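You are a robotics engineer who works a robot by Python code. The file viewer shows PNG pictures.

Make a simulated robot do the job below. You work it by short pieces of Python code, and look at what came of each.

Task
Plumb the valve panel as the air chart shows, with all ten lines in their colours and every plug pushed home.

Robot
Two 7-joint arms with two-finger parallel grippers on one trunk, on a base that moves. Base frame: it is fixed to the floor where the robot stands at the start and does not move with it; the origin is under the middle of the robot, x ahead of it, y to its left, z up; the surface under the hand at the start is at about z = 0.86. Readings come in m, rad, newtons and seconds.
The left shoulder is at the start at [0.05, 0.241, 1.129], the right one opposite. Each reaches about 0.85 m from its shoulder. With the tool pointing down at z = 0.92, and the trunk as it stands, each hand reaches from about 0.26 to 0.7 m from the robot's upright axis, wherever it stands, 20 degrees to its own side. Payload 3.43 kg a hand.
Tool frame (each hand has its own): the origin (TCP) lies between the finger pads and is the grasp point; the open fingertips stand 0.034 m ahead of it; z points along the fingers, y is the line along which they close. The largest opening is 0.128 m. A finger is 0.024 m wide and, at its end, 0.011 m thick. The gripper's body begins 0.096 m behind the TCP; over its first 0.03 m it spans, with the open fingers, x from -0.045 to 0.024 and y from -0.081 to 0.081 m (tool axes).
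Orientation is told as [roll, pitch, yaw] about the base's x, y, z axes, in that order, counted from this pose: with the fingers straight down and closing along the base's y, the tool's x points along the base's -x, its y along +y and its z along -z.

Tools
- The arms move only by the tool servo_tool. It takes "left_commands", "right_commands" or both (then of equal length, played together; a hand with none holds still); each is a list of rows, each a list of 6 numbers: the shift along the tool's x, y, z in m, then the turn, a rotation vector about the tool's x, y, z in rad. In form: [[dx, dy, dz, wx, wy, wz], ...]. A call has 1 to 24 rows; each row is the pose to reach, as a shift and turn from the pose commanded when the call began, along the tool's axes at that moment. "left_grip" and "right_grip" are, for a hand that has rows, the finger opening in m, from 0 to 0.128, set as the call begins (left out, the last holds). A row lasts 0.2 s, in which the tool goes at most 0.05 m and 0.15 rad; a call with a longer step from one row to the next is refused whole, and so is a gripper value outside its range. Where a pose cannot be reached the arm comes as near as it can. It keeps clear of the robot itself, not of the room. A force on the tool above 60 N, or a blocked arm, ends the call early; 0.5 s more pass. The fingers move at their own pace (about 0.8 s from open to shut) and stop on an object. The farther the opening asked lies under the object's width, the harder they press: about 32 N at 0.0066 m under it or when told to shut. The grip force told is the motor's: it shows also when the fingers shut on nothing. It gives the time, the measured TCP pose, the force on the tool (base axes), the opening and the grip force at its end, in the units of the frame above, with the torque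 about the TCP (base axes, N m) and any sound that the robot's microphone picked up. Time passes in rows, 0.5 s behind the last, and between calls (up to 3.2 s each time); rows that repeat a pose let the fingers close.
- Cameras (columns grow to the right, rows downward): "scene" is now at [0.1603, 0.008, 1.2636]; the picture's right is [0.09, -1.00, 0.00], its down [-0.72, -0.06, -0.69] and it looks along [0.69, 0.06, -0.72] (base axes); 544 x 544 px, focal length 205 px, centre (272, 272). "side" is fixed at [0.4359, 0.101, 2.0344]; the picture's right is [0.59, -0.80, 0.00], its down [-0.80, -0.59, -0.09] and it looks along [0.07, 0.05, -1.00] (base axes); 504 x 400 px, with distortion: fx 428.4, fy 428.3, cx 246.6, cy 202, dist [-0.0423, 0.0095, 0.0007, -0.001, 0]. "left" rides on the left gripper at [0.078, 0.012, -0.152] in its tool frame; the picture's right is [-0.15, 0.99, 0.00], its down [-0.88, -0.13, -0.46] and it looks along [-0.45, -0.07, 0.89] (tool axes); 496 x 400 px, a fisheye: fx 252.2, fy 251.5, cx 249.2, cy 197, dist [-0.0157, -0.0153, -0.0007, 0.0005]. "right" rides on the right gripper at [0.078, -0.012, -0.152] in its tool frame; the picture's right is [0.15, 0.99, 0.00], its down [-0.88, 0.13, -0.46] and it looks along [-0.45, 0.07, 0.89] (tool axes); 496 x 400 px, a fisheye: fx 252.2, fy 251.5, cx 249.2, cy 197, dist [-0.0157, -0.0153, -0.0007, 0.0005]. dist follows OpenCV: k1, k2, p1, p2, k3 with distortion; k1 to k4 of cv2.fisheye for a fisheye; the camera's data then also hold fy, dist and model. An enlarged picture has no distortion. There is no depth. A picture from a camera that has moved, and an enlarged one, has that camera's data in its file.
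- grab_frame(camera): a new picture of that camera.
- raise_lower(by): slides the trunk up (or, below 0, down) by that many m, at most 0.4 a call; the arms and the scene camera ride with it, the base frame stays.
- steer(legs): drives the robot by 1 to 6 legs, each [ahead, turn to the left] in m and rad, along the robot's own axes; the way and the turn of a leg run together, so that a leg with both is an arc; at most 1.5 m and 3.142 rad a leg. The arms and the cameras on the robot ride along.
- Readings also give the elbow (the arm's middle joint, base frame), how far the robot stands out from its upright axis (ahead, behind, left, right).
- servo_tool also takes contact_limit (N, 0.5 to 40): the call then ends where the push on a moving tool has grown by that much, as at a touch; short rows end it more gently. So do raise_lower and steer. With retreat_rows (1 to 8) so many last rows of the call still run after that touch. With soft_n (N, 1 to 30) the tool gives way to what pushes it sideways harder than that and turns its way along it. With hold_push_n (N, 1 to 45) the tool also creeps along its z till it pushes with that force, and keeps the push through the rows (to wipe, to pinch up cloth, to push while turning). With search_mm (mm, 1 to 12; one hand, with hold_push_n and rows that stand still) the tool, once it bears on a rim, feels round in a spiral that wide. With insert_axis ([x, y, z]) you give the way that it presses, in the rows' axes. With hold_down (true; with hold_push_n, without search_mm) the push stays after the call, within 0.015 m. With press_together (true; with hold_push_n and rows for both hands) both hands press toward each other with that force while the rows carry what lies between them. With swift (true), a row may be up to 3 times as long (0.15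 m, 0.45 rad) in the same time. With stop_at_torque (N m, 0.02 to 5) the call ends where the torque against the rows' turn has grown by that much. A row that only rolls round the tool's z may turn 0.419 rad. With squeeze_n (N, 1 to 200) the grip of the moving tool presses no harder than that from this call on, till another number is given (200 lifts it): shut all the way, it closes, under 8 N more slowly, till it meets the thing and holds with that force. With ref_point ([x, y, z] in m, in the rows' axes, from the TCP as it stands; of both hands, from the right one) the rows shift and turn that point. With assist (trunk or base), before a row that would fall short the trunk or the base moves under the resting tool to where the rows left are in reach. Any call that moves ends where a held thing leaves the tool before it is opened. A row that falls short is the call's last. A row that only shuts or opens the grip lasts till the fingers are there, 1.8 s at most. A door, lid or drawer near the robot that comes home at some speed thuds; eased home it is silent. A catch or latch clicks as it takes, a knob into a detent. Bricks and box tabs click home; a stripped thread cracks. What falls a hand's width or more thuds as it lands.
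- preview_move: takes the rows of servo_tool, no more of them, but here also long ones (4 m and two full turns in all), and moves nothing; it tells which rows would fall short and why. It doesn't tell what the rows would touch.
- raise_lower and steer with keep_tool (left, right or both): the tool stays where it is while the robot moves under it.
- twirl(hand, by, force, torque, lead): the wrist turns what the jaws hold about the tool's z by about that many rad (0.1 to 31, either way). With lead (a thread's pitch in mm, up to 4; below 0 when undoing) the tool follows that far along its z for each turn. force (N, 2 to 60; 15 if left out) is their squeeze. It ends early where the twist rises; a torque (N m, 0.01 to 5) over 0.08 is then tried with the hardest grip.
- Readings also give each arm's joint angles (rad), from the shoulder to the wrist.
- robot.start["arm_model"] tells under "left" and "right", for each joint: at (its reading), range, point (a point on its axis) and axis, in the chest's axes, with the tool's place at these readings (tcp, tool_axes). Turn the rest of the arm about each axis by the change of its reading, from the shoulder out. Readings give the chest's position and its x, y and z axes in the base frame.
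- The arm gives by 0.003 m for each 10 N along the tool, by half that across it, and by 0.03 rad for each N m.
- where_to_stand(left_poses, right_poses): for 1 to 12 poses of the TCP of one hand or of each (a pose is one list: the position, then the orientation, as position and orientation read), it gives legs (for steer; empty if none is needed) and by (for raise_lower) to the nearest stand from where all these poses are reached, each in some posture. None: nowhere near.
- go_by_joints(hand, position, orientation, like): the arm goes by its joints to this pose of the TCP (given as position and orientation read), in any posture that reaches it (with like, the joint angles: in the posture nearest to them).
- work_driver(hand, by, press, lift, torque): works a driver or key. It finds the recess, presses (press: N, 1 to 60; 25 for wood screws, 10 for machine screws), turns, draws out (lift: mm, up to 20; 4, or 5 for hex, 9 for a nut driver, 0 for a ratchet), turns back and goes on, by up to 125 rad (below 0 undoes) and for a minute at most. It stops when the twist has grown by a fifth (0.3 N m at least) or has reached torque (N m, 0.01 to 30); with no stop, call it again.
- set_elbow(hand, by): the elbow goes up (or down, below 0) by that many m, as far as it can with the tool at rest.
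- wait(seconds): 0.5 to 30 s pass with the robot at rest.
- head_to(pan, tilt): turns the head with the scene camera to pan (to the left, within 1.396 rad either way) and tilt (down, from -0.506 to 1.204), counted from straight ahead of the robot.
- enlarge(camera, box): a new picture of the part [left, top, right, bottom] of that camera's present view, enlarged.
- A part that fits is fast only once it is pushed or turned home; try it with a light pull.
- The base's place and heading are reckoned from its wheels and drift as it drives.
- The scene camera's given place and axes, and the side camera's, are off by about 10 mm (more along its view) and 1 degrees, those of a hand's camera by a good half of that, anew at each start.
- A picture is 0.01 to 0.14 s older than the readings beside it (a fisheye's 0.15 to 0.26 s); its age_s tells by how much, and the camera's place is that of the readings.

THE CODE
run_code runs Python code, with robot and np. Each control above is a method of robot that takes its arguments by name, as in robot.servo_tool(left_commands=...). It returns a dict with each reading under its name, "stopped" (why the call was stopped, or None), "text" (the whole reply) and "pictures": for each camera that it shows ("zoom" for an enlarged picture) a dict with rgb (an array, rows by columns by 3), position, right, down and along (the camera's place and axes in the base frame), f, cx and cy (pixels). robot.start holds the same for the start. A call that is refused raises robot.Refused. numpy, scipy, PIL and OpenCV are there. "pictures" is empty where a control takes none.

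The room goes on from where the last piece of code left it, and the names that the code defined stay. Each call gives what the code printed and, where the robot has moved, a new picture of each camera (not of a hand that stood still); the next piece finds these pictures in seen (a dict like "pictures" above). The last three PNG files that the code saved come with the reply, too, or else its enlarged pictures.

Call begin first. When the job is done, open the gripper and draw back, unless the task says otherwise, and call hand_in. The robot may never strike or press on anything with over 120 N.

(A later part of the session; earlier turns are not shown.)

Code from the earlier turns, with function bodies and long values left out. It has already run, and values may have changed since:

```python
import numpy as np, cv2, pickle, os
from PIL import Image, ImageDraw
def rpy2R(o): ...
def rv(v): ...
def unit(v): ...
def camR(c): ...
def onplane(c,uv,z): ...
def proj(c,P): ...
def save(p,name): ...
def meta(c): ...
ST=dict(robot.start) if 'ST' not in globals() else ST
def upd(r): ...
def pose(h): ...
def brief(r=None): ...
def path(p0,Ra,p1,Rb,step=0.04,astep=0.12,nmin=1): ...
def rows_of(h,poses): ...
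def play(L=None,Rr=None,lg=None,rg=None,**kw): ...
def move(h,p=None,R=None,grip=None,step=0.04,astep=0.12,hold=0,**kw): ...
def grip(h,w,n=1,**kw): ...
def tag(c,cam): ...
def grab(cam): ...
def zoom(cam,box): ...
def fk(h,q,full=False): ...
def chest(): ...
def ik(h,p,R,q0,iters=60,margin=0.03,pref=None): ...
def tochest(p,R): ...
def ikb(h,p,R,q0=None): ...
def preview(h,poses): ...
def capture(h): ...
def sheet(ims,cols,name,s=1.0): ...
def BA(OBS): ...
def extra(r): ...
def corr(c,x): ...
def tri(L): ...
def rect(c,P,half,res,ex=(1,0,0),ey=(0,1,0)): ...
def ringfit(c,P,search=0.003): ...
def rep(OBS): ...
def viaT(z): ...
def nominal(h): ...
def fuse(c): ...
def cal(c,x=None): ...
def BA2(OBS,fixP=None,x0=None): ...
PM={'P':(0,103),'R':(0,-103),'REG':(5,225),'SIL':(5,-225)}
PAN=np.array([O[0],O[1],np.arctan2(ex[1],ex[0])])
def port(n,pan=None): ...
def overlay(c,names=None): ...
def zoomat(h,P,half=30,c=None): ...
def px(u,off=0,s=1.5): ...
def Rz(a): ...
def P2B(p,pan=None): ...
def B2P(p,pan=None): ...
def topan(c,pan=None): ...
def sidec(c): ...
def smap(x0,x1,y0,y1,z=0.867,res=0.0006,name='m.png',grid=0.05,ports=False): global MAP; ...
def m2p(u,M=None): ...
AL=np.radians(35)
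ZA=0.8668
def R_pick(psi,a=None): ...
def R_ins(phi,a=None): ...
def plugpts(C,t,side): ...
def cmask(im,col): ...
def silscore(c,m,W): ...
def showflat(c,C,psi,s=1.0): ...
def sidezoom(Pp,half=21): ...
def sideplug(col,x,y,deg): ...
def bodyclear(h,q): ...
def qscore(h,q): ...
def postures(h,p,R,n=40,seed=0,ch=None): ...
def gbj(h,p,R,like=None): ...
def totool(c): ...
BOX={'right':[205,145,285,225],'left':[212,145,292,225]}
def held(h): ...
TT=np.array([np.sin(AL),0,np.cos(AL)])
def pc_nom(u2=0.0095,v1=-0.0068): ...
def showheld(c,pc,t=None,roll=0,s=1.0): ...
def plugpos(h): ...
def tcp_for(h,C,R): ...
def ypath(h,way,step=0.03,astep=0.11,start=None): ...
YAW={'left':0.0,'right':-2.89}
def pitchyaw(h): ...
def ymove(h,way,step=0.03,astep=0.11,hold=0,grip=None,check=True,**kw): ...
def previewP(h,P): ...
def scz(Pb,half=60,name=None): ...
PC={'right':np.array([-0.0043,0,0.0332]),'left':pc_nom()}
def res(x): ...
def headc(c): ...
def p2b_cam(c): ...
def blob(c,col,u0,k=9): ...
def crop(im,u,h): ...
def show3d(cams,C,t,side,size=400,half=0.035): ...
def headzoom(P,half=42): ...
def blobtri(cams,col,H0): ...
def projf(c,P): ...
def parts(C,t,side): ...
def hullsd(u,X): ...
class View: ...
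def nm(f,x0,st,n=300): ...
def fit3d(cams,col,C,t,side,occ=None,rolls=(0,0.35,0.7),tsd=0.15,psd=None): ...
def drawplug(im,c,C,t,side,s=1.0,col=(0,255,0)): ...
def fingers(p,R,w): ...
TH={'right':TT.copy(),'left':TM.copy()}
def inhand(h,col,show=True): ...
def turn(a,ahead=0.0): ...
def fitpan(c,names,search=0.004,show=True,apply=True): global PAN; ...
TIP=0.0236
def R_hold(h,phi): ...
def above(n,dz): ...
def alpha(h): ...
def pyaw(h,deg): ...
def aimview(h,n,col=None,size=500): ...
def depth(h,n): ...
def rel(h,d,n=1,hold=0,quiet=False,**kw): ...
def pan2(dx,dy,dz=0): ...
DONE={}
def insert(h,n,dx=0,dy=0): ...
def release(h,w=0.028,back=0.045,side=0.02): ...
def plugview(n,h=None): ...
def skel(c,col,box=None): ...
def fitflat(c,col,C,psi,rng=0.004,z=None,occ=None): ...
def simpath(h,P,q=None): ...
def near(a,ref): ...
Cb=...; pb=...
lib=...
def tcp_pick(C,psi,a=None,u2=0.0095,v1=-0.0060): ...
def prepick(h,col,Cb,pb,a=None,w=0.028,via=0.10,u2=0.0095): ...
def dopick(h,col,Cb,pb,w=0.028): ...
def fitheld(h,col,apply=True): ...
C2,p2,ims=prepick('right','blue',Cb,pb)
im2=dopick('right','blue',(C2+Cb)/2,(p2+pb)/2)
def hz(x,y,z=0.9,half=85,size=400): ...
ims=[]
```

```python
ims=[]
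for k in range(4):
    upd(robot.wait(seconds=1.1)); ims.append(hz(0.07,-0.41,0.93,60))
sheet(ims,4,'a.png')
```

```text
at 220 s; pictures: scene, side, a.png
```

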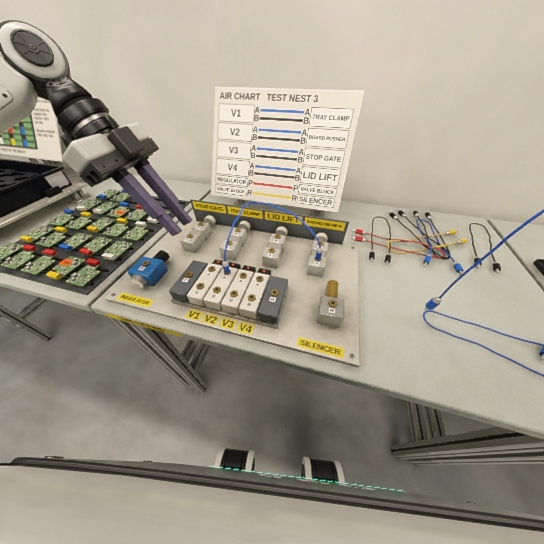

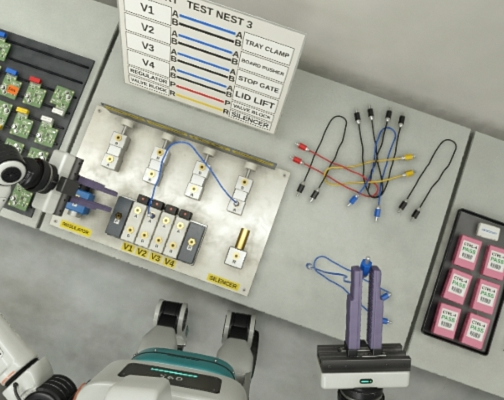

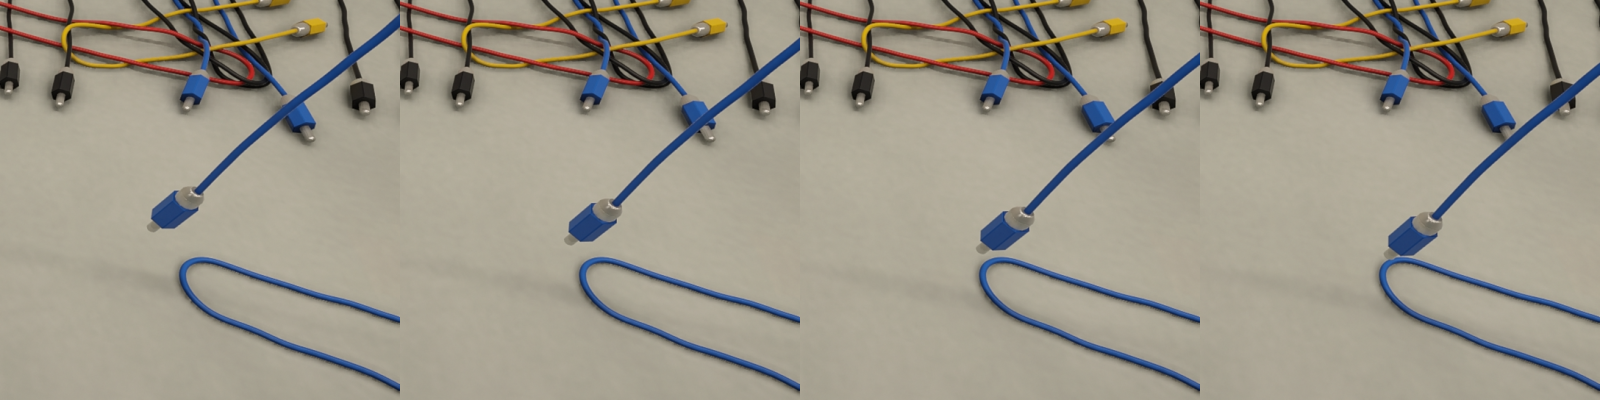

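```python
lib=r'''
AM_=np.radians(30); TM=np.array([np.sin(AM_),0,np.cos(AM_)]); PM_=np.array([0.004,0,0.034])-0.0045*TM
def sidezoomB(Pb,half=21): return p2b_cam(sidezoom(B2P(Pb),half))
def still(col,H0,maxn=12,half=42):
    """wait till the hanging plug is at rest in the head camera"""
    U=[]
    for k in range(maxn):
        upd(robot.wait(seconds=0.95)); c=headzoom(H0,half); ppm=c['f']/np.linalg.norm(H0-c['position'])
        u=blob(c,col,proj(c,H0)[0],int(0.008*ppm)|1); U.append(u/ppm*1000 if u is not None else np.zeros(2))
        if len(U)>2 and np.ptp(U[-3:],axis=0).max()<0.6: break
    print('still after',k+1,np.ptp(U[-3:],axis=0).round(1)); return c
def airfit(h,col,H0,use=('hand','head'),init=None):
    cams=[{'hand':lambda:zoomat(h,H0,50),'head':lambda:headzoom(H0),'side':lambda:sidezoomB(H0)}[u]() for u in use]
    H,e=blobtri(cams,col,H0) if init is None else (tri(list(zip(cams,init))),0)
    p,R=pose(h); C,t,sd,sc=fit3d(cams,col,H,[0,0,-1],np.array([1.,0,0]),occ=fingers(p,R,ST[h+'_gripper_width']),tsd=0.1)
    print('hang',C,B2P(C),'tilt',np.degrees(t[:2]).round(1),'score %.2f'%sc,'blob err',e); return C,t,sd,show3d(cams,C,t,sd)
def airtake(h,col,C,t,sd,phi):
    d=np.array([np.cos(phi),np.sin(phi),0]); PC[h]=PM_.copy(); TH[h]=TM.copy()
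    pit=-AM_-np.clip(t@d,-0.2,0.2)
    ymove(h,[(C-0.02*d,pit,phi)],step=0.015,check=False); ymove(h,[(C,pit,phi)],step=0.008,hold=2,grip=0.032,check=False)
    c=cal(zoom(h,BOX[h])); p,R=c['tp'],c['tR']
    C2,t2,sd2,sc=fit3d([c],col,C,t,sd,occ=fingers(p,R,0.032),rolls=(0,),psd=0.001,tsd=0.03); e=R.T@(C2-p)-PM_; print('between fingers: off',(e*1000).round(1),'moved',((C2-C)*1000).round(1),'score %.2f'%sc)
    ims=show3d([c],C2,t2,sd2)
    if np.linalg.norm(e)>0.005 or sc<0.45: print('not closing'); return ims
    rel(h,R@e,1,1); grip(h,0.0,6); print('width',ST[h+'_gripper_width'])
    tt=R.T@t; tt[1]=0; TH[h]=unit(0.5*unit(tt)+0.5*unit((R.T@[0,0,-1.])*[1,0,1]))
    return ims+fitheld(h,col)
def fitheld(h,col,apply=True):
    c=held(h); w=ST[h+'_gripper_width']; v=View(c,col,PC[h],fingers(np.zeros(3),np.eye(3),w+0.0012)); t=TH[h]
    roll=0 if w>0.0138 else np.pi/6; ey=np.array([0,1.,0]); sd=rv(t*roll)@ey
    s=nm(lambda x:-v.score(PC[h]+x[0]*t+x[1]*ey,t,sd),[0,0],[.001,.0005],80); print('held: along %.1f mm, across %.1f mm, score %.2f'%(s.x[0]*1000,s.x[1]*1000,-s.fun))
    C=PC[h]+s.x[0]*t+s.x[1]*ey
    if apply and abs(s.x[0])<0.003: PC[h]=PC[h]+s.x[0]*t
    return show3d([c],C,t,sd,half=0.03)
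def HD(): return ST['robot x, y, heading'][2]
'''
open('lib15.py','w').write(lib); exec(lib)
ymove('right',[(P2B([0.07,-0.36,1.425]),1.85,-2.5)],step=0.006)
H0=plugpos('right')-[0,0,0.495]-0.012*unit(pose('right')[1][:,2]*[1,1,0]); phi=HD()+np.radians(-95); d=np.array([np.cos(phi),np.sin(phi),0])
PC['left']=PM_.copy(); TH['left']=TM.copy()
r=ymove('left',[(P2B([-0.03,0.05,1.09]),-AM_,phi),(H0-0.09*d+[0,0,0.13],-AM_,phi),(H0-0.07*d+[0,0,0.02],-AM_,phi)],grip=0.05,hold=1); brief()
still('blue',H0)
C,t,sd,ims=airfit('left','blue',H0); sheet(ims,2,'a.png')
```

```text
t=226.4 stop=None
 l p=[0.4597 0.0641 0.978 ] o=[ 0.002 -0.526 -1.196] F=[0.9, -0.5, 0.3] w=0.0498 g=0.1 q=[ 1.64  0.11 -1.48  1.44  1.8  -1.18 -0.35]
 r p=[ 0.4729 -0.0265  1.4214] o=[-3.127  1.291  0.655] F=[-0.2, 0.4, -0.4] w=0.0143 g=32.4 q=[ 2.3   1.26 -1.25  2.37  0.87 -1.13 -1.95]
still after 3 [0. 0.]
hang [ 0.4729 -0.0308  0.9327] [ 0.0371 -0.3756  0.9327] tilt [3.  0.6] score 1.08 blob err [array([-2.2, -3.2]), array([ 2.3, -2.2])]
at 229 s; pictures: scene, right, left, side, a.png
```

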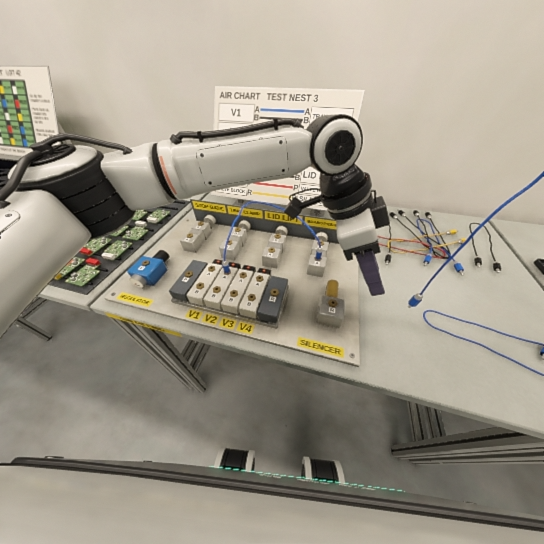

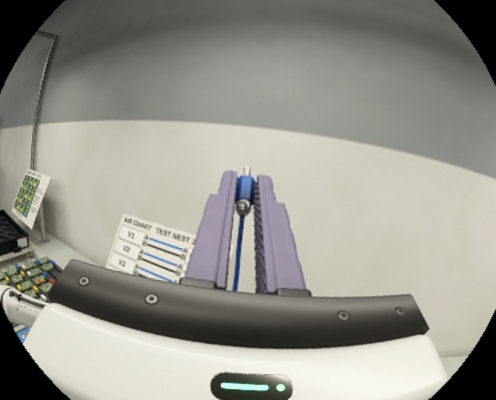

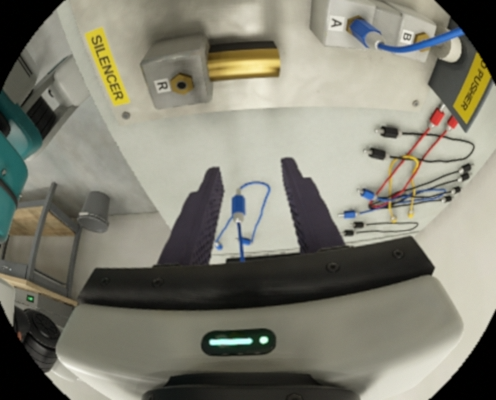

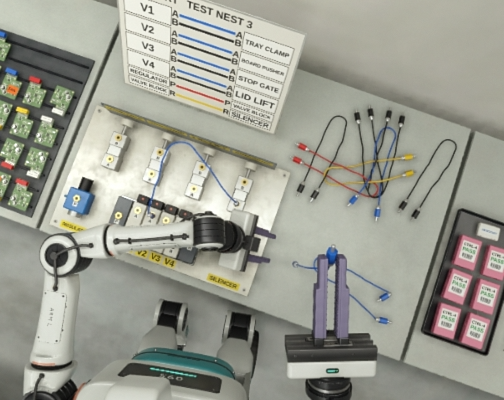

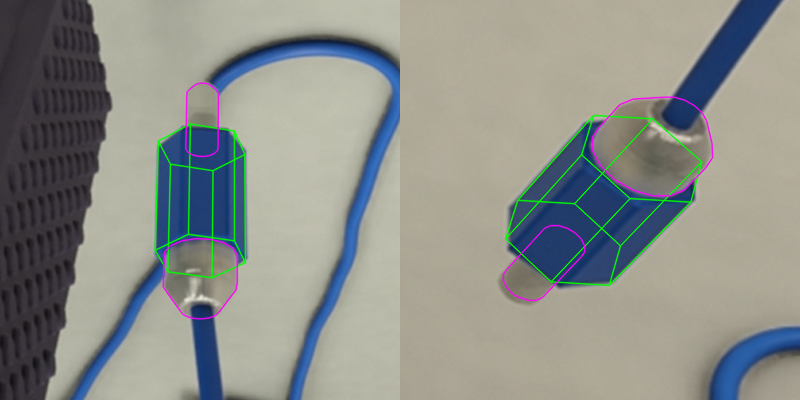

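```python
ims=airtake('left','blue',C,t,sd,phi)
if ST['left_gripper_width']<0.016 and ST['left_gripper_width']>0.011:
    ymove('right',[(P2B([0.10,-0.42,1.34]),1.6,-2.5)],step=0.02)
    ymove('left',[(C+[0,0,0.1],-AM_,phi),(P2B([0.08,-0.12,1.10]),-AM_,pyaw('left',-65))],step=0.03)
    ymove('right',[(P2B([0.12,-0.42,1.2]),1.0,-2.5),(P2B([0.10,-0.41,1.14]),0.3,-3.2),(P2B([0.08,-0.40,1.10]),-AL,-4.43)],step=0.02)
brief(); sheet(ims,2,'a.png'); print(PC,TH)
```

```text
between fingers: off [ 0.5  1.5 -1. ] moved [ 0.4 -0.7  0.7] score 0.70
width 0.0135
held: along -0.4 mm, across -0.8 mm, score 0.68
t=245.9 stop=None
 l p=[0.4337 0.2374 1.1267] o=[-0.005 -0.521 -0.854] F=[0.0, -0.6, 0.2] w=0.0139 g=32.2 q=[ 1.86  0.48 -1.34  1.49  1.94 -1.44 -0.22]
 r p=[ 0.5268 -0.0647  1.1239] o=[ 0.002 -0.613  1.854] F=[0.5, -0.7, -1.1] w=0.0143 g=32.0 q=[ 2.31  1.19 -1.92  1.6   2.35 -1.54 -0.9 ]
{'right': array([-0.0041, -0.    ,  0.0335]), 'left': array([0.0016, 0.    , 0.0298])} {'right': array([0.5736, 0.    , 0.8192]), 'left': array([0.5024, 0.    , 0.8647])}
at 246 s; pictures: scene, right, left, side, a.png
```

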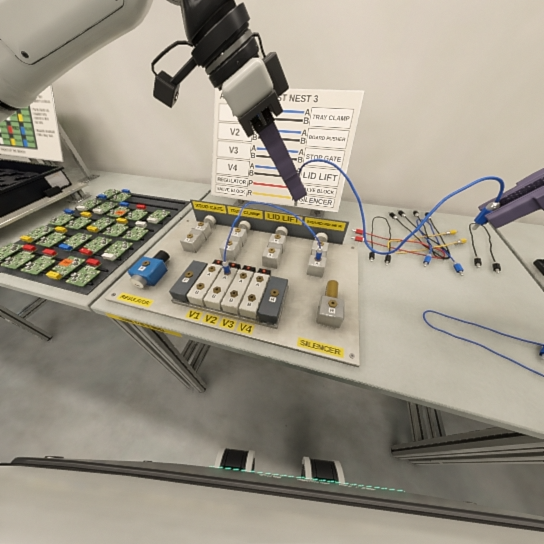

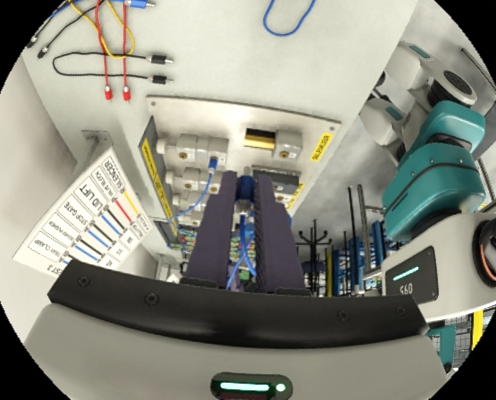

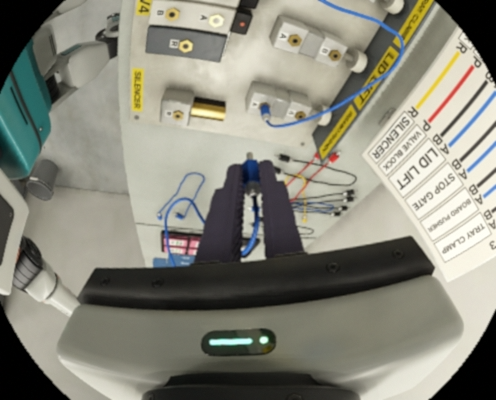

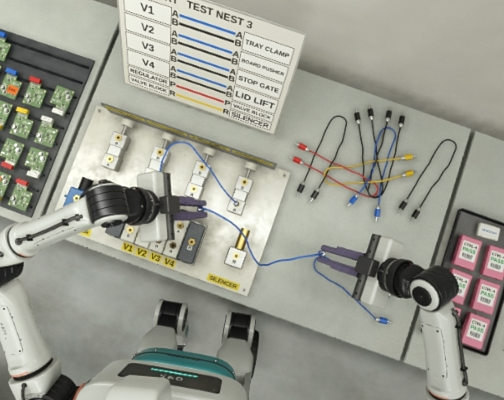

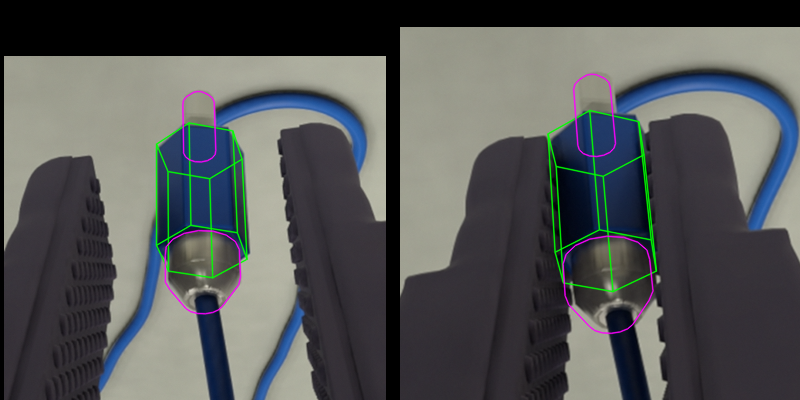

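```python
lib=r'''
def resamp(P,n): return [P[min(len(P)-1,int(np.ceil((k+1)*len(P)/n))-1)] for k in range(n)]
def ymove2(wl,wr,step=0.025,hold=0,**kw):
    """legs of both hands played together"""
    L=[];Rr=[]; sl=(plugpos('left'),)+pitchyaw('left'); sr=(plugpos('right'),)+pitchyaw('right')
    for a,b in zip(wl,wr):
        n=max(len(ypath('left',[a],step,0.11,sl)),len(ypath('right',[b],step,0.11,sr)))
        for h,s,e,o in (('left',sl,a,L),('right',sr,b,Rr)):
            for k in range(1,n+1):
                f=k/n; R=rpy2R([0,s[1]+(e[1]-s[1])*f,s[2]+(e[2]-s[2])*f]); o.append((tcp_for(h,s[0]+(np.asarray(e[0])-s[0])*f,R),R))
        sl=(np.asarray(a[0]),a[1],a[2]); sr=(np.asarray(b[0]),b[1],b[2])
    i=[int(round(k)) for k in np.linspace(0,len(L)-1,min(len(L),24)+1)[1:]]
    t=robot.preview_move(left_commands=rows_of('left',[L[k] for k in i]),right_commands=rows_of('right',[Rr[k] for k in i]))['text']
    if not t.startswith('every row'): print('PREVIEW',t); return None
    r=play(L+[L[-1]]*hold,Rr+[Rr[-1]]*hold,**kw); YAW['left']=wl[-1][2]; YAW['right']=wr[-1][2]; return r
def W(h,x,y,z,deg): return (P2B([x,y,z]),-alpha(h),pyaw(h,deg))
def WP(h,n,dz,deg,dx=0,dy=0): return (above(n,dz)+pan2(dx,dy),-alpha(h),pyaw(h,deg))
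def panelview(name='b.png',z=0.914,x0=-0.12,x1=0.3,y0=-0.3,y1=0.3,res=0.0009):
    smap(x0,x1,y0,y1,z=z,res=res,name=name,grid=0); a=np.array(Image.open(name))
    b=headzoom(P2B([0.08,0,0.95]),105)['rgb']; b=cv2.resize(b,(a.shape[0],a.shape[0]),interpolation=cv2.INTER_AREA); save(np.concatenate([a,b],1),name)
'''
open('lib16.py','w').write(lib); exec(lib)
r=ymove2([W('left',0.16,0.22,1.09,-55),W('left',0.17,0.24,1.03,-55)],[W('right',0.06,-0.06,1.10,80),WP('right','V3A',0.06,85)],hold=1); brief()
panelview()
```

```text
t=250.4 stop=None
 l p=[0.4193 0.6058 1.0566] o=[ 0.004 -0.529 -0.675] F=[0.5, 0.0, 0.1] w=0.0139 g=32.0 q=[ 1.74  0.6  -1.31  0.47  1.82 -1.68 -1.18]
 r p=[0.3702 0.286  1.022 ] o=[-0.001 -0.608  1.771] F=[0.3, -0.1, 0.0] w=0.0143 g=32.2 q=[ 2.17  0.26 -2.02  1.7   2.22 -0.67 -0.15]
at 250 s; pictures: scene, right, left, side, b.png
```

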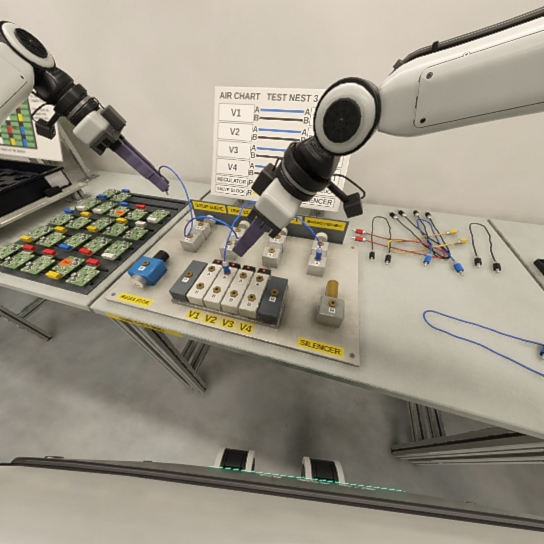

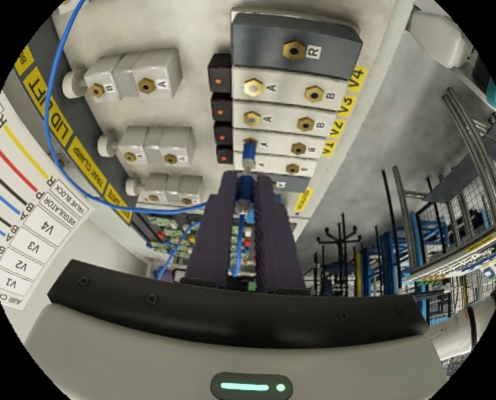

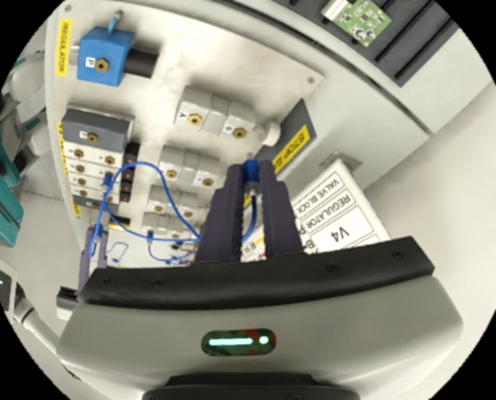

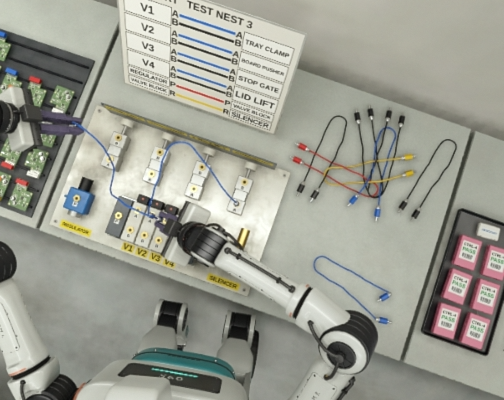

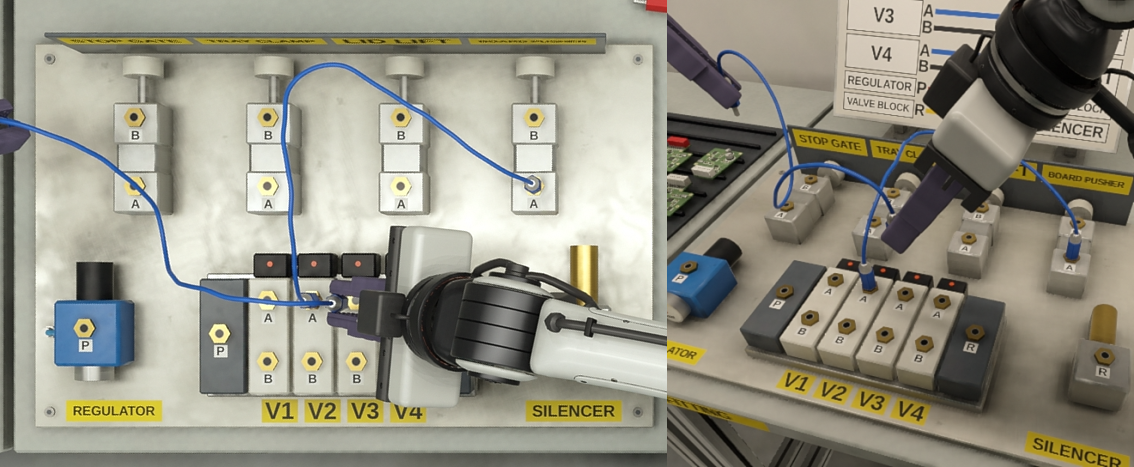

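```python
lib=r'''
def offset(h,n):
    """tip minus port (mm, panel axes), the port taken from the hand camera's own view"""
    hc=cal(zoom(h,[BOX[h][0],125,BOX[h][2],205])); p,R=hc['tp'],hc['tR']; tip=p+R@(PC[h]+TIP*TH[h])
    Q,uv,s=ringfit(hc,port(n),0.002); d=Q-port(n); ey=R[:,1]
    if np.linalg.norm(d)>0.0027: d=d*0
    d=(d@ey)*ey+0.4*(d-(d@ey)*ey)
    return Rz(-PAN[2])@(tip-port(n)-d)*1000,Rz(-PAN[2])@(Q-port(n))*1000
def hover(h,n,deg,dz=0.008):
    r=ymove(h,[WP(h,n,dz,deg)],step=0.012,hold=2)
    if r is None or r['stopped']: return None
    for k in range(3):
        o,q=offset(h,n); print('offset',o.round(1),'port seen off',q.round(1)[:2])
        if np.hypot(*o[:2])<0.6: break
        rel(h,pan2(-o[0]*0.8,-o[1]*0.8),1,2)
    return [cv2.resize(i,(400,400),interpolation=cv2.INTER_AREA) for i in aimview(h,n)[0]]
'''
open('lib17.py','w').write(lib); exec(lib)
ims=hover('right','V3A',85)
ok=insert('right','V3A'); print(ok)
if ok:
    release('right'); rel('right',pan2(0,-50,70),3)
sheet(ims+plugview('V3A'),3,'a.png')
```

```text
offset [ 0.5 -0.2  8.1] port seen off [-0.2  0.1]
right V3A tip-port mm (panel axes) [ 0.3 -0.1  8.1] tilt deg [-0.  -0.1]
first stop: depth 5.2 stopped None [-1.2, 0.3, -1.5]
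push: depth 12.4 free snap [-2.6 -4.8  9.8]
eased [-3.2 -0.1  0.6] depth 12.5; pull [-3.  -1.1 -4.9] depth 12.1
True
at 267 s; pictures: scene, right, side, a.png
```

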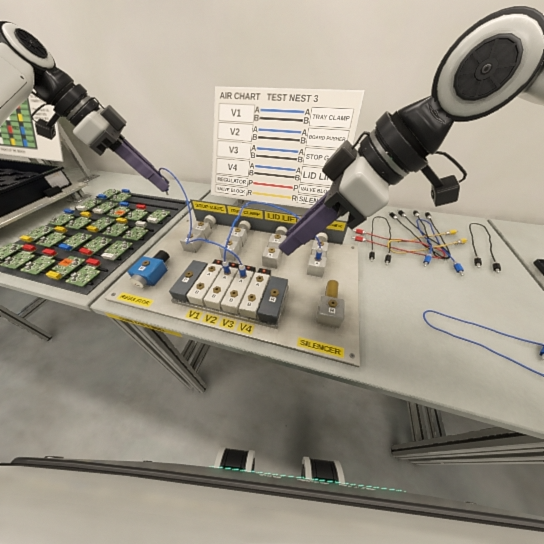

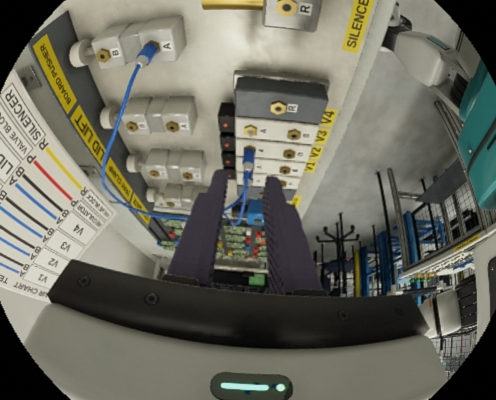

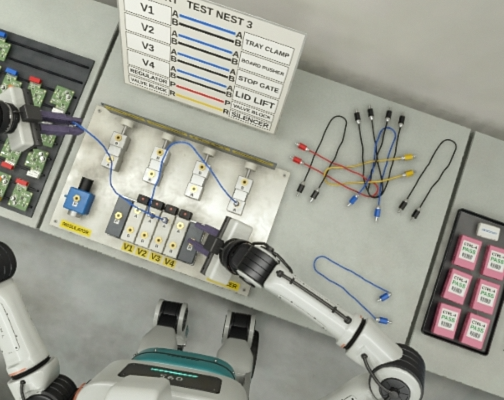

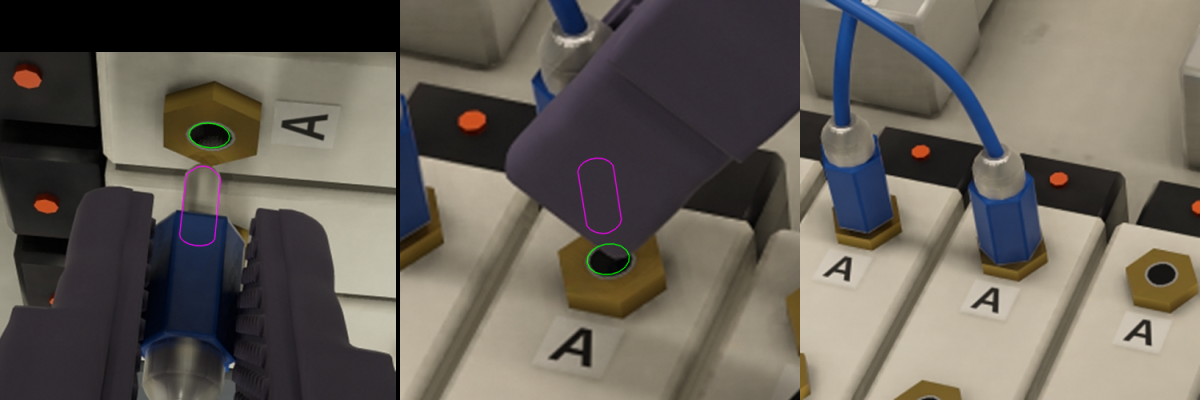

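```python
ymove('right',[W('right',0.03,-0.33,1.08,85)])
ymove('left',[WP('left','SGA',0.05,-60)],step=0.015)
ims=hover('left','SGA',-60)
panelview()
sheet(ims,3,'a.png')
```

```text
offset [-0.5 -0.3  8.5] port seen off [ 0.5 -1.8]
left SGA tip-port mm (panel axes) [-0.6 -1.2  8.5] tilt deg [0.1 0.2]
at 272 s; pictures: scene, right, left, side, b.png, a.png
```

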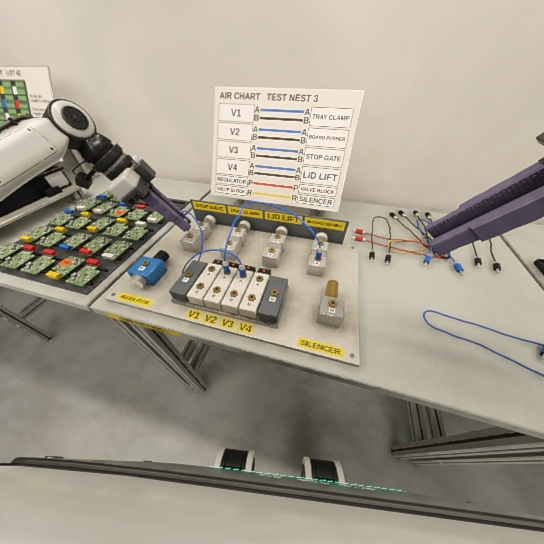

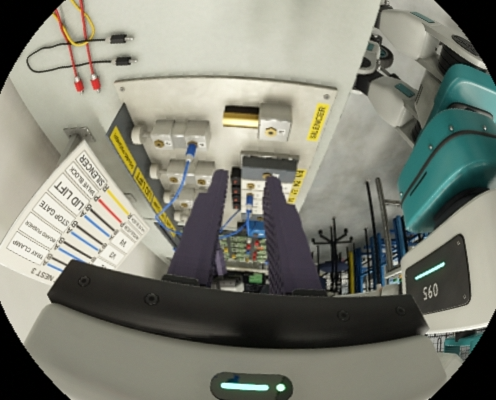

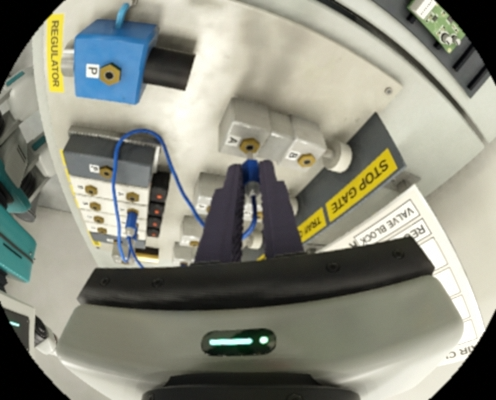

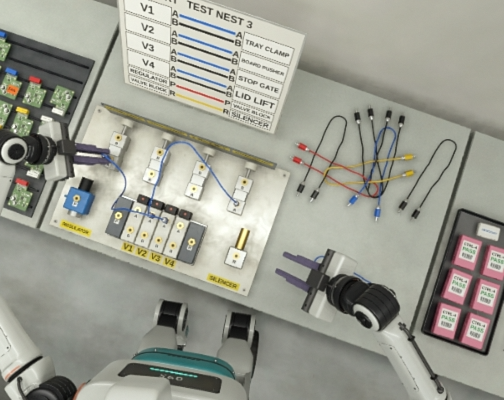

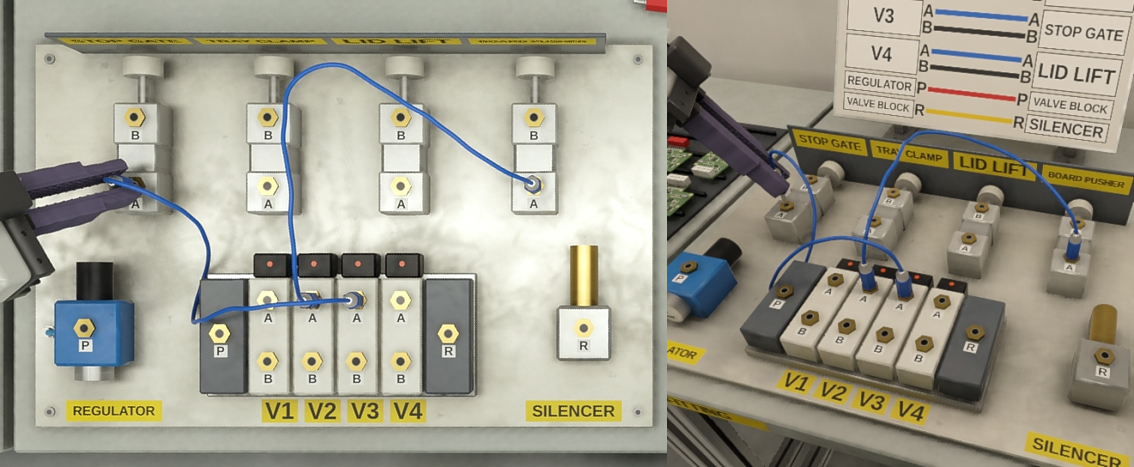

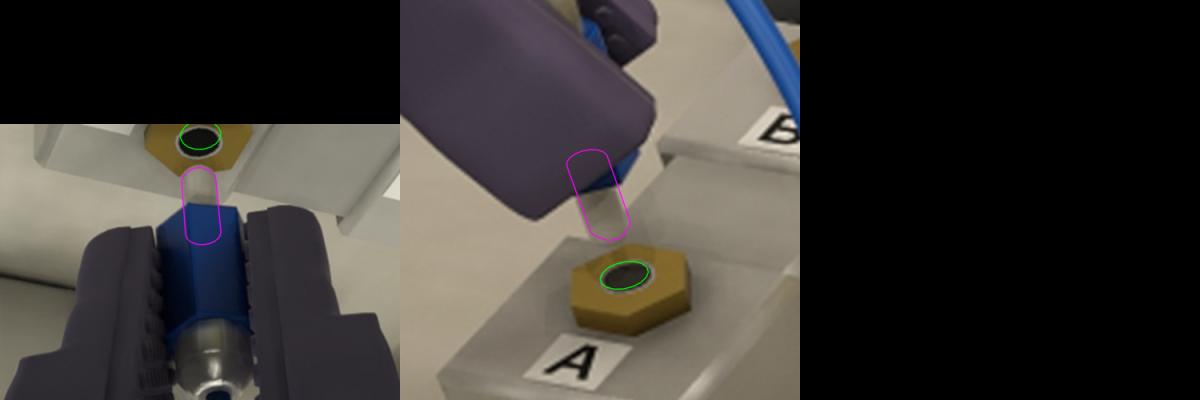

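```python
ok=insert('left','SGA',0.3,0.2); print(ok)
if ok:
    release('left'); rel('left',pan2(-20,30,80),3)
sheet(plugview('SGA'),1,'a.png'); brief()
```

```text
first stop: depth 7.3 stopped None [0.8, -0.2, -1.5]
push: depth 7.7 free None [-0.8 -1.1 12.4]
eased [ 1.6 -0.2 -0.2] depth 7.7; pull [-0.5  0.1 -4.9] depth 6.7
False
t=283.5 stop=None
 l p=[0.4    0.5383 0.9577] o=[ 0.007 -0.525 -0.768] F=[-2.1, 0.5, 2.1] w=0.0138 g=32.1 q=[ 1.46  0.87 -1.27  1.13  1.84 -1.44 -0.98]
 r p=[ 0.4572 -0.0087  1.1038] o=[ 0.    -0.611  1.766] F=[0.8, 0.5, 0.4] w=0.0287 g=0.0 q=[ 2.44  1.2  -2.04  1.96  2.31 -1.27 -0.59]
at 284 s; pictures: scene, left, side, a.png
```

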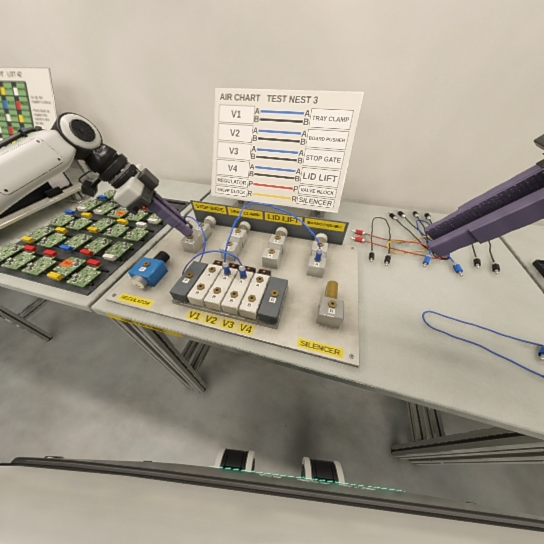

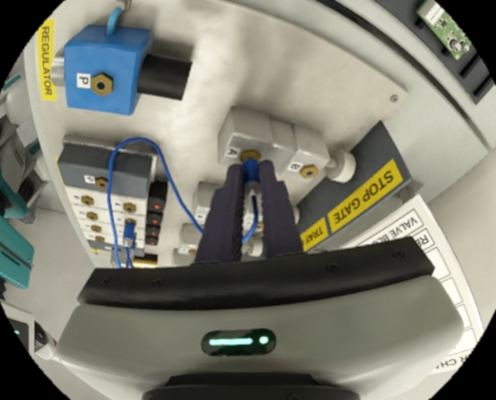

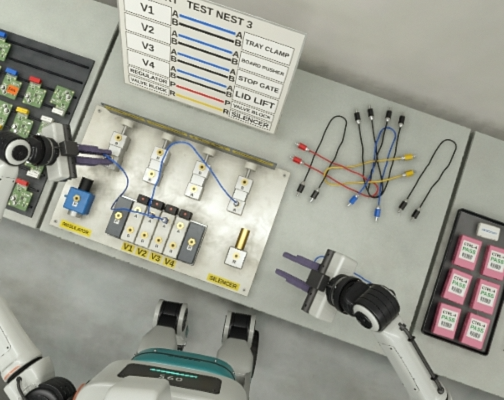

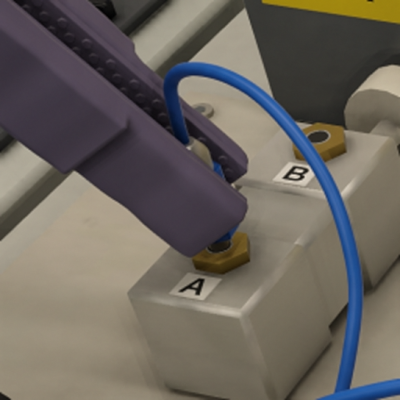

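```python
lib=r'''
def pushhome(h,n,fmax=26):
    heard=None; L=13
    for k in range(4):
        F0=max(ST[h+'_wrist_force'][2],0)
        r=rel(h,[0,0,-L/1000],int(np.ceil(L)),quiet=True,contact_limit=max(3,fmax-F0)); d=depth(h,n); F=np.array(ST[h+'_wrist_force']); heard=r.get('heard') or heard
        print('push: depth %.1f'%d,'stopped' if r['stopped'] else 'free',r.get('heard'),F)
        if r['stopped'] or (heard and F[2]>5): break
        L=5
    for k in range(4):
        if abs(F[2])<1.5: break
        r=rel(h,[0,0,F[2]*0.0006],2,3,quiet=True); F=np.array(ST[h+'_wrist_force'])
    d1=depth(h,n); r=rel(h,[0,0,0.0035],2,3,quiet=True); F2=np.array(ST[h+'_wrist_force']); d2=depth(h,n)
    r=rel(h,[0,0,-0.003],2,2,quiet=True); print('eased',F,'depth %.1f; pull'%d1,F2,'depth %.1f'%d2)
    ok=bool(heard) and 'snap' in str(heard) and F2[2]<-2.5 and d2>10.5
    DONE[n]=ok; return ok
def feel(h,n):
    L=9.0-depth(h,n)
    r=rel(h,[0,0,-L/1000],int(min(24,np.ceil(L))),quiet=True,contact_limit=5); d=depth(h,n); print('first stop: depth %.1f'%d,'stopped' if r['stopped'] else 'free',r.get('heard'),ST[h+'_wrist_force']); return d
def insert(h,n,dx=0,dy=0,retry=True):
    if dx or dy: rel(h,pan2(dx,dy),1,1)
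    d=feel(h,n)
    if d<3.5 and d>-2.5 and retry:
        a=unit(pose(h)[1][:,2]*[1,1,0])*0.0016; b=np.cross([0,0,1],a)*0.8; last=np.zeros(3)
        for v in (a,-a,b,-b):
            rel(h,[0,0,0.003],1,0); rel(h,v-last,1,1); last=v; d=feel(h,n)
            if d>=3.5: print('in at',(Rz(-PAN[2])@v*1000).round(1)); break
        else: rel(h,[0,0,0.003],1,0); rel(h,-last,1,1)
    if d<3.5: print('NOT IN'); return False
    return pushhome(h,n)
'''
open('lib18.py','w').write(lib); exec(lib)
ok=pushhome('left','SGA'); print(ok)
if ok:
    release('left'); rel('left',pan2(-20,30,80),3)
sheet(plugview('SGA'),1,'a.png'); brief()
```

```text
push: depth 12.7 free snap [-2.7 -0.7 11.9]
eased [-0.9 -0.1 -0.6] depth 12.7; pull [-0.1 -2.6 -5. ] depth 12.4
True
t=296.2 stop=None
 l p=[0.3407 0.5899 1.0709] o=[ 0.004 -0.522 -0.765] F=[0.8, 0.0, -0.3] w=0.0278 g=0.0 q=[ 1.65  0.93 -1.18  1.    1.84 -1.74 -1.05]
 r p=[ 0.458  -0.0089  1.1035] o=[ 0.001 -0.608  1.764] F=[-0.1, -0.4, 0.9] w=0.0287 g=0.0 q=[ 2.43  1.2  -2.04  1.97  2.3  -1.26 -0.59]
at 296 s; pictures: scene, left, side, a.png
```

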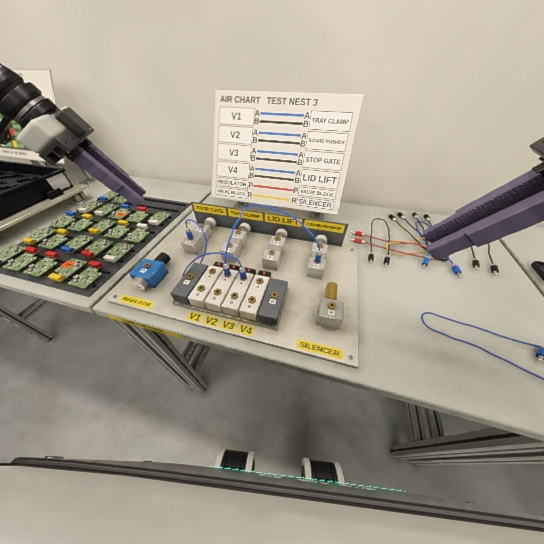

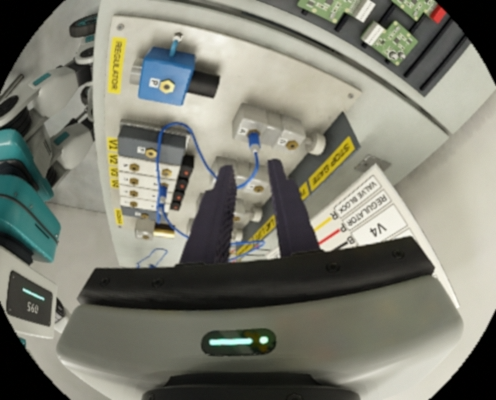

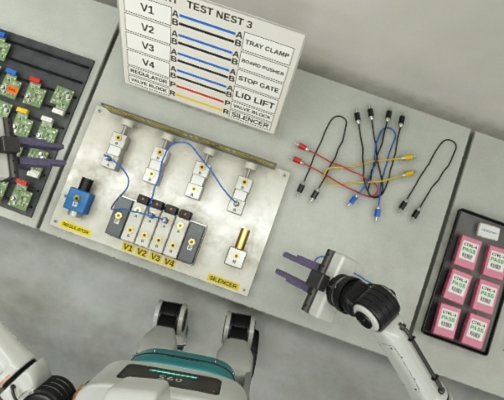

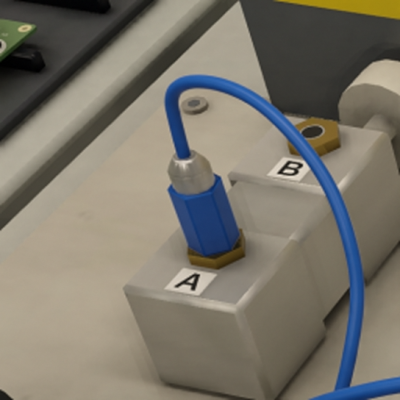

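```python
print(ST['chest position'],ST['robot x, y, heading'])
lib=r'''
def toppick(h,col,Cb,pb,ya,w=0.03,via=0.10):
    PC[h]=np.array([0,0,0.0272]); 
    r=ymove(h,[(Cb+[0,0,via],0,ya),(Cb+[0,0,0.03],0,ya)],grip=w,hold=2)
    if r is None or r['stopped']: return None
    c=zoomat(h,Cb,40); C2,p2,s=fitflat(c,col,Cb,pb,0.004,occ=fingers(c['tp'],c['tR'],w)); print('hand fit',((C2-Cb)*1000).round(1),np.degrees(p2-pb).round(1),'score %.2f'%s)
    ims=show3d([c],C2,np.array([np.cos(p2),np.sin(p2),0]),np.array([-np.sin(p2),np.cos(p2),0]))
    if s<0.5 or np.linalg.norm(C2-Cb)>0.006: print('poor fit, stopping'); return ims
    ymove(h,[(C2+[0,0,0.007],0,ya+p2-pb)],step=0.01,check=False)
    r=rel(h,[0,0,-0.011],11,quiet=True,contact_limit=2.5); z=plugpos(h)[2]-ZA; print('touch',bool(r['stopped']),'%.1f mm'%(z*1000))
    if z>0.005: print('too high'); return ims
    rel(h,[0,0,0.0008],1); grip(h,0.0,6); print('width',ST[h+'_gripper_width']); return ims
def putdown(h,w=0.03):
    z=plugpos(h)[2]-ZA; r=rel(h,[0,0,-z-0.004],int(min(24,np.ceil((z+0.004)/0.0015))),quiet=True,contact_limit=2.5); print('set down',bool(r['stopped']),'%.1f mm'%((plugpos(h)[2]-ZA)*1000))
    rel(h,[0,0,0.0005],1); grip(h,w,4); rel(h,[0,0,0.07],4)
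'''
open('lib19.py','w').write(lib); exec(lib)
fitpan(headc(zoom('scene',[170,215,350,335])),list(PM),0.002)
smap(-0.12,0.15,-0.74,-0.38,name='b.png',res=0.0008)
```

```text
[-0.0005, 0.0003, 1.1359] [0.0006, -0.0025, 0.463]
panel shift [ 0.1 -0.  -0.3] resid mm [0.1 0.  0.  0.  0.  7.7 0.1 8.5 0.  0.  0.1 6.1 0.  0.2 0.2 0.1 0.1 6.  0.3]
at 296 s; pictures: b.png
```

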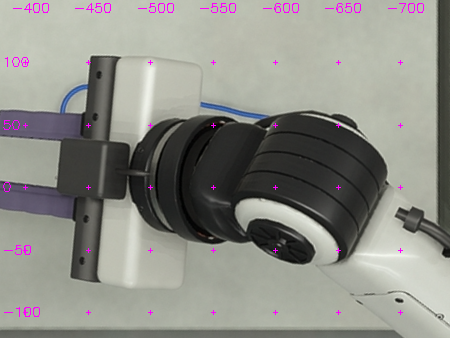

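```python
PC['right']=np.array([0,0,0.0272])
r=ymove('right',[(P2B([0.0,-0.62,0.99]),0,-3.6)],grip=0.04); brief()
c=cal(zoom('right',[150,70,350,270]))
def flatview(c,x0,x1,y0,y1,z=ZA,res=0.0005,name='a.png',grid=0.02):
    cp=topan(c); im,Wd=rect(cp,[(x0+x1)/2,(y0+y1)/2,z],((y1-y0)/2,(x1-x0)/2),res,ex=(0,-1,0),ey=(1,0,0)); im=im.copy()
    for a in np.arange(np.ceil(x0/grid),np.floor(x1/grid)+1)*grid:
        r=int(round((x1-a)/res)); cv2.putText(im,'%d'%round(a*1000),(2,r+4),0,0.4,(255,0,255),1)
        for b in np.arange(np.ceil(y0/grid),np.floor(y1/grid)+1)*grid: cv2.drawMarker(im,(int(round((y1-b)/res)),r),(255,0,255),cv2.MARKER_CROSS,4,1)
    for b in np.arange(np.ceil(y0/grid),np.floor(y1/grid)+1)*grid: cv2.putText(im,'%d'%round(b*1000),(int((y1-b)/res)-16,12),0,0.35,(255,0,255),1)
    save(im,name)
flatview(c,-0.08,0.1,-0.72,-0.54)
```

```text
t=298.8 stop=None
 l p=[0.3408 0.59   1.0705] o=[ 0.002 -0.522 -0.765] F=[-0.3, -0.1, -0.3] w=0.0278 g=0.0 q=[ 1.66  0.92 -1.18  1.    1.84 -1.74 -1.05]
 r p=[ 0.5048 -0.2756  1.0171] o=[-0.005 -0.003  2.683] F=[-0.1, 0.1, 0.3] w=0.0395 g=0.1 q=[ 2.39  1.6  -1.98  1.93  1.7  -1.96 -1.86]
at 299 s; pictures: scene, right, side, a.png
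```

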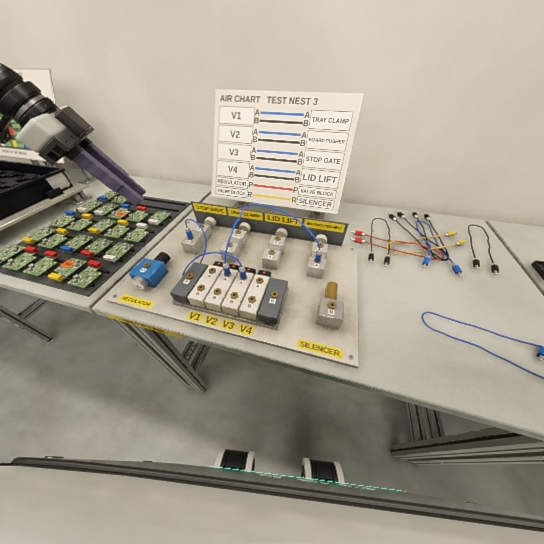

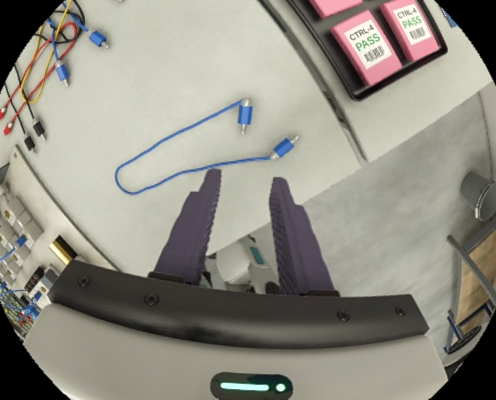

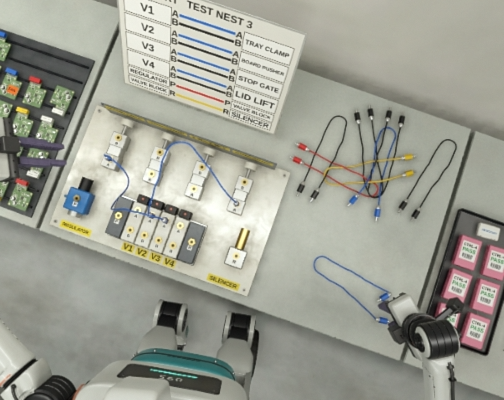

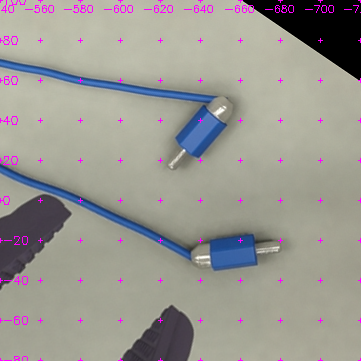

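```python
Cb,pb,s=fitflat(c,'blue',P2B([-0.025,-0.657,ZA]),np.radians(-85)+PAN[2]); print(B2P(Cb),np.degrees(pb-PAN[2]),s)
ya=pb-np.pi
ims=toppick('right','blue',Cb,pb,ya,via=0.08)
if 0.012<ST['right_gripper_width']<0.017:
    ya=pitchyaw('right')[1]; dy=np.radians(10)+PAN[2]-pb
    ymove('right',[(Cb+[0,0,0.04],0,ya),(P2B([0.15,-0.57,ZA+0.04]),0,ya+dy),(P2B([0.15,-0.57,ZA+0.015]),0,ya+dy)],step=0.015)
    putdown('right')
    c=zoomat('right',P2B([0.15,-0.57,ZA]),60); flatview(c,0.08,0.22,-0.64,-0.5)
brief()
```

```text
[-0.0258 -0.6566  0.8668] -82.48560852409962 1.0416157674130277
hand fit [-1.   1.8  0. ] -0.4 score 1.02
touch True -0.7 mm
width 0.0147
set down True 1.6 mm
t=316.9 stop=None
 l p=[0.3413 0.5891 1.0707] o=[ 0.002 -0.522 -0.765] F=[0.5, -0.3, 0.8] w=0.0278 g=0.0 q=[ 1.65  0.92 -1.18  1.    1.84 -1.74 -1.05]
 r p=[ 0.6356 -0.1842  0.9659] o=[ 0.001 -0.003 -2.693] F=[0.0, -0.5, 0.5] w=0.0295 g=0.0 q=[ 2.    1.11 -1.97  1.42  1.75 -1.59 -2.85]
at 317 s; pictures: scene, right, side, a.png
```

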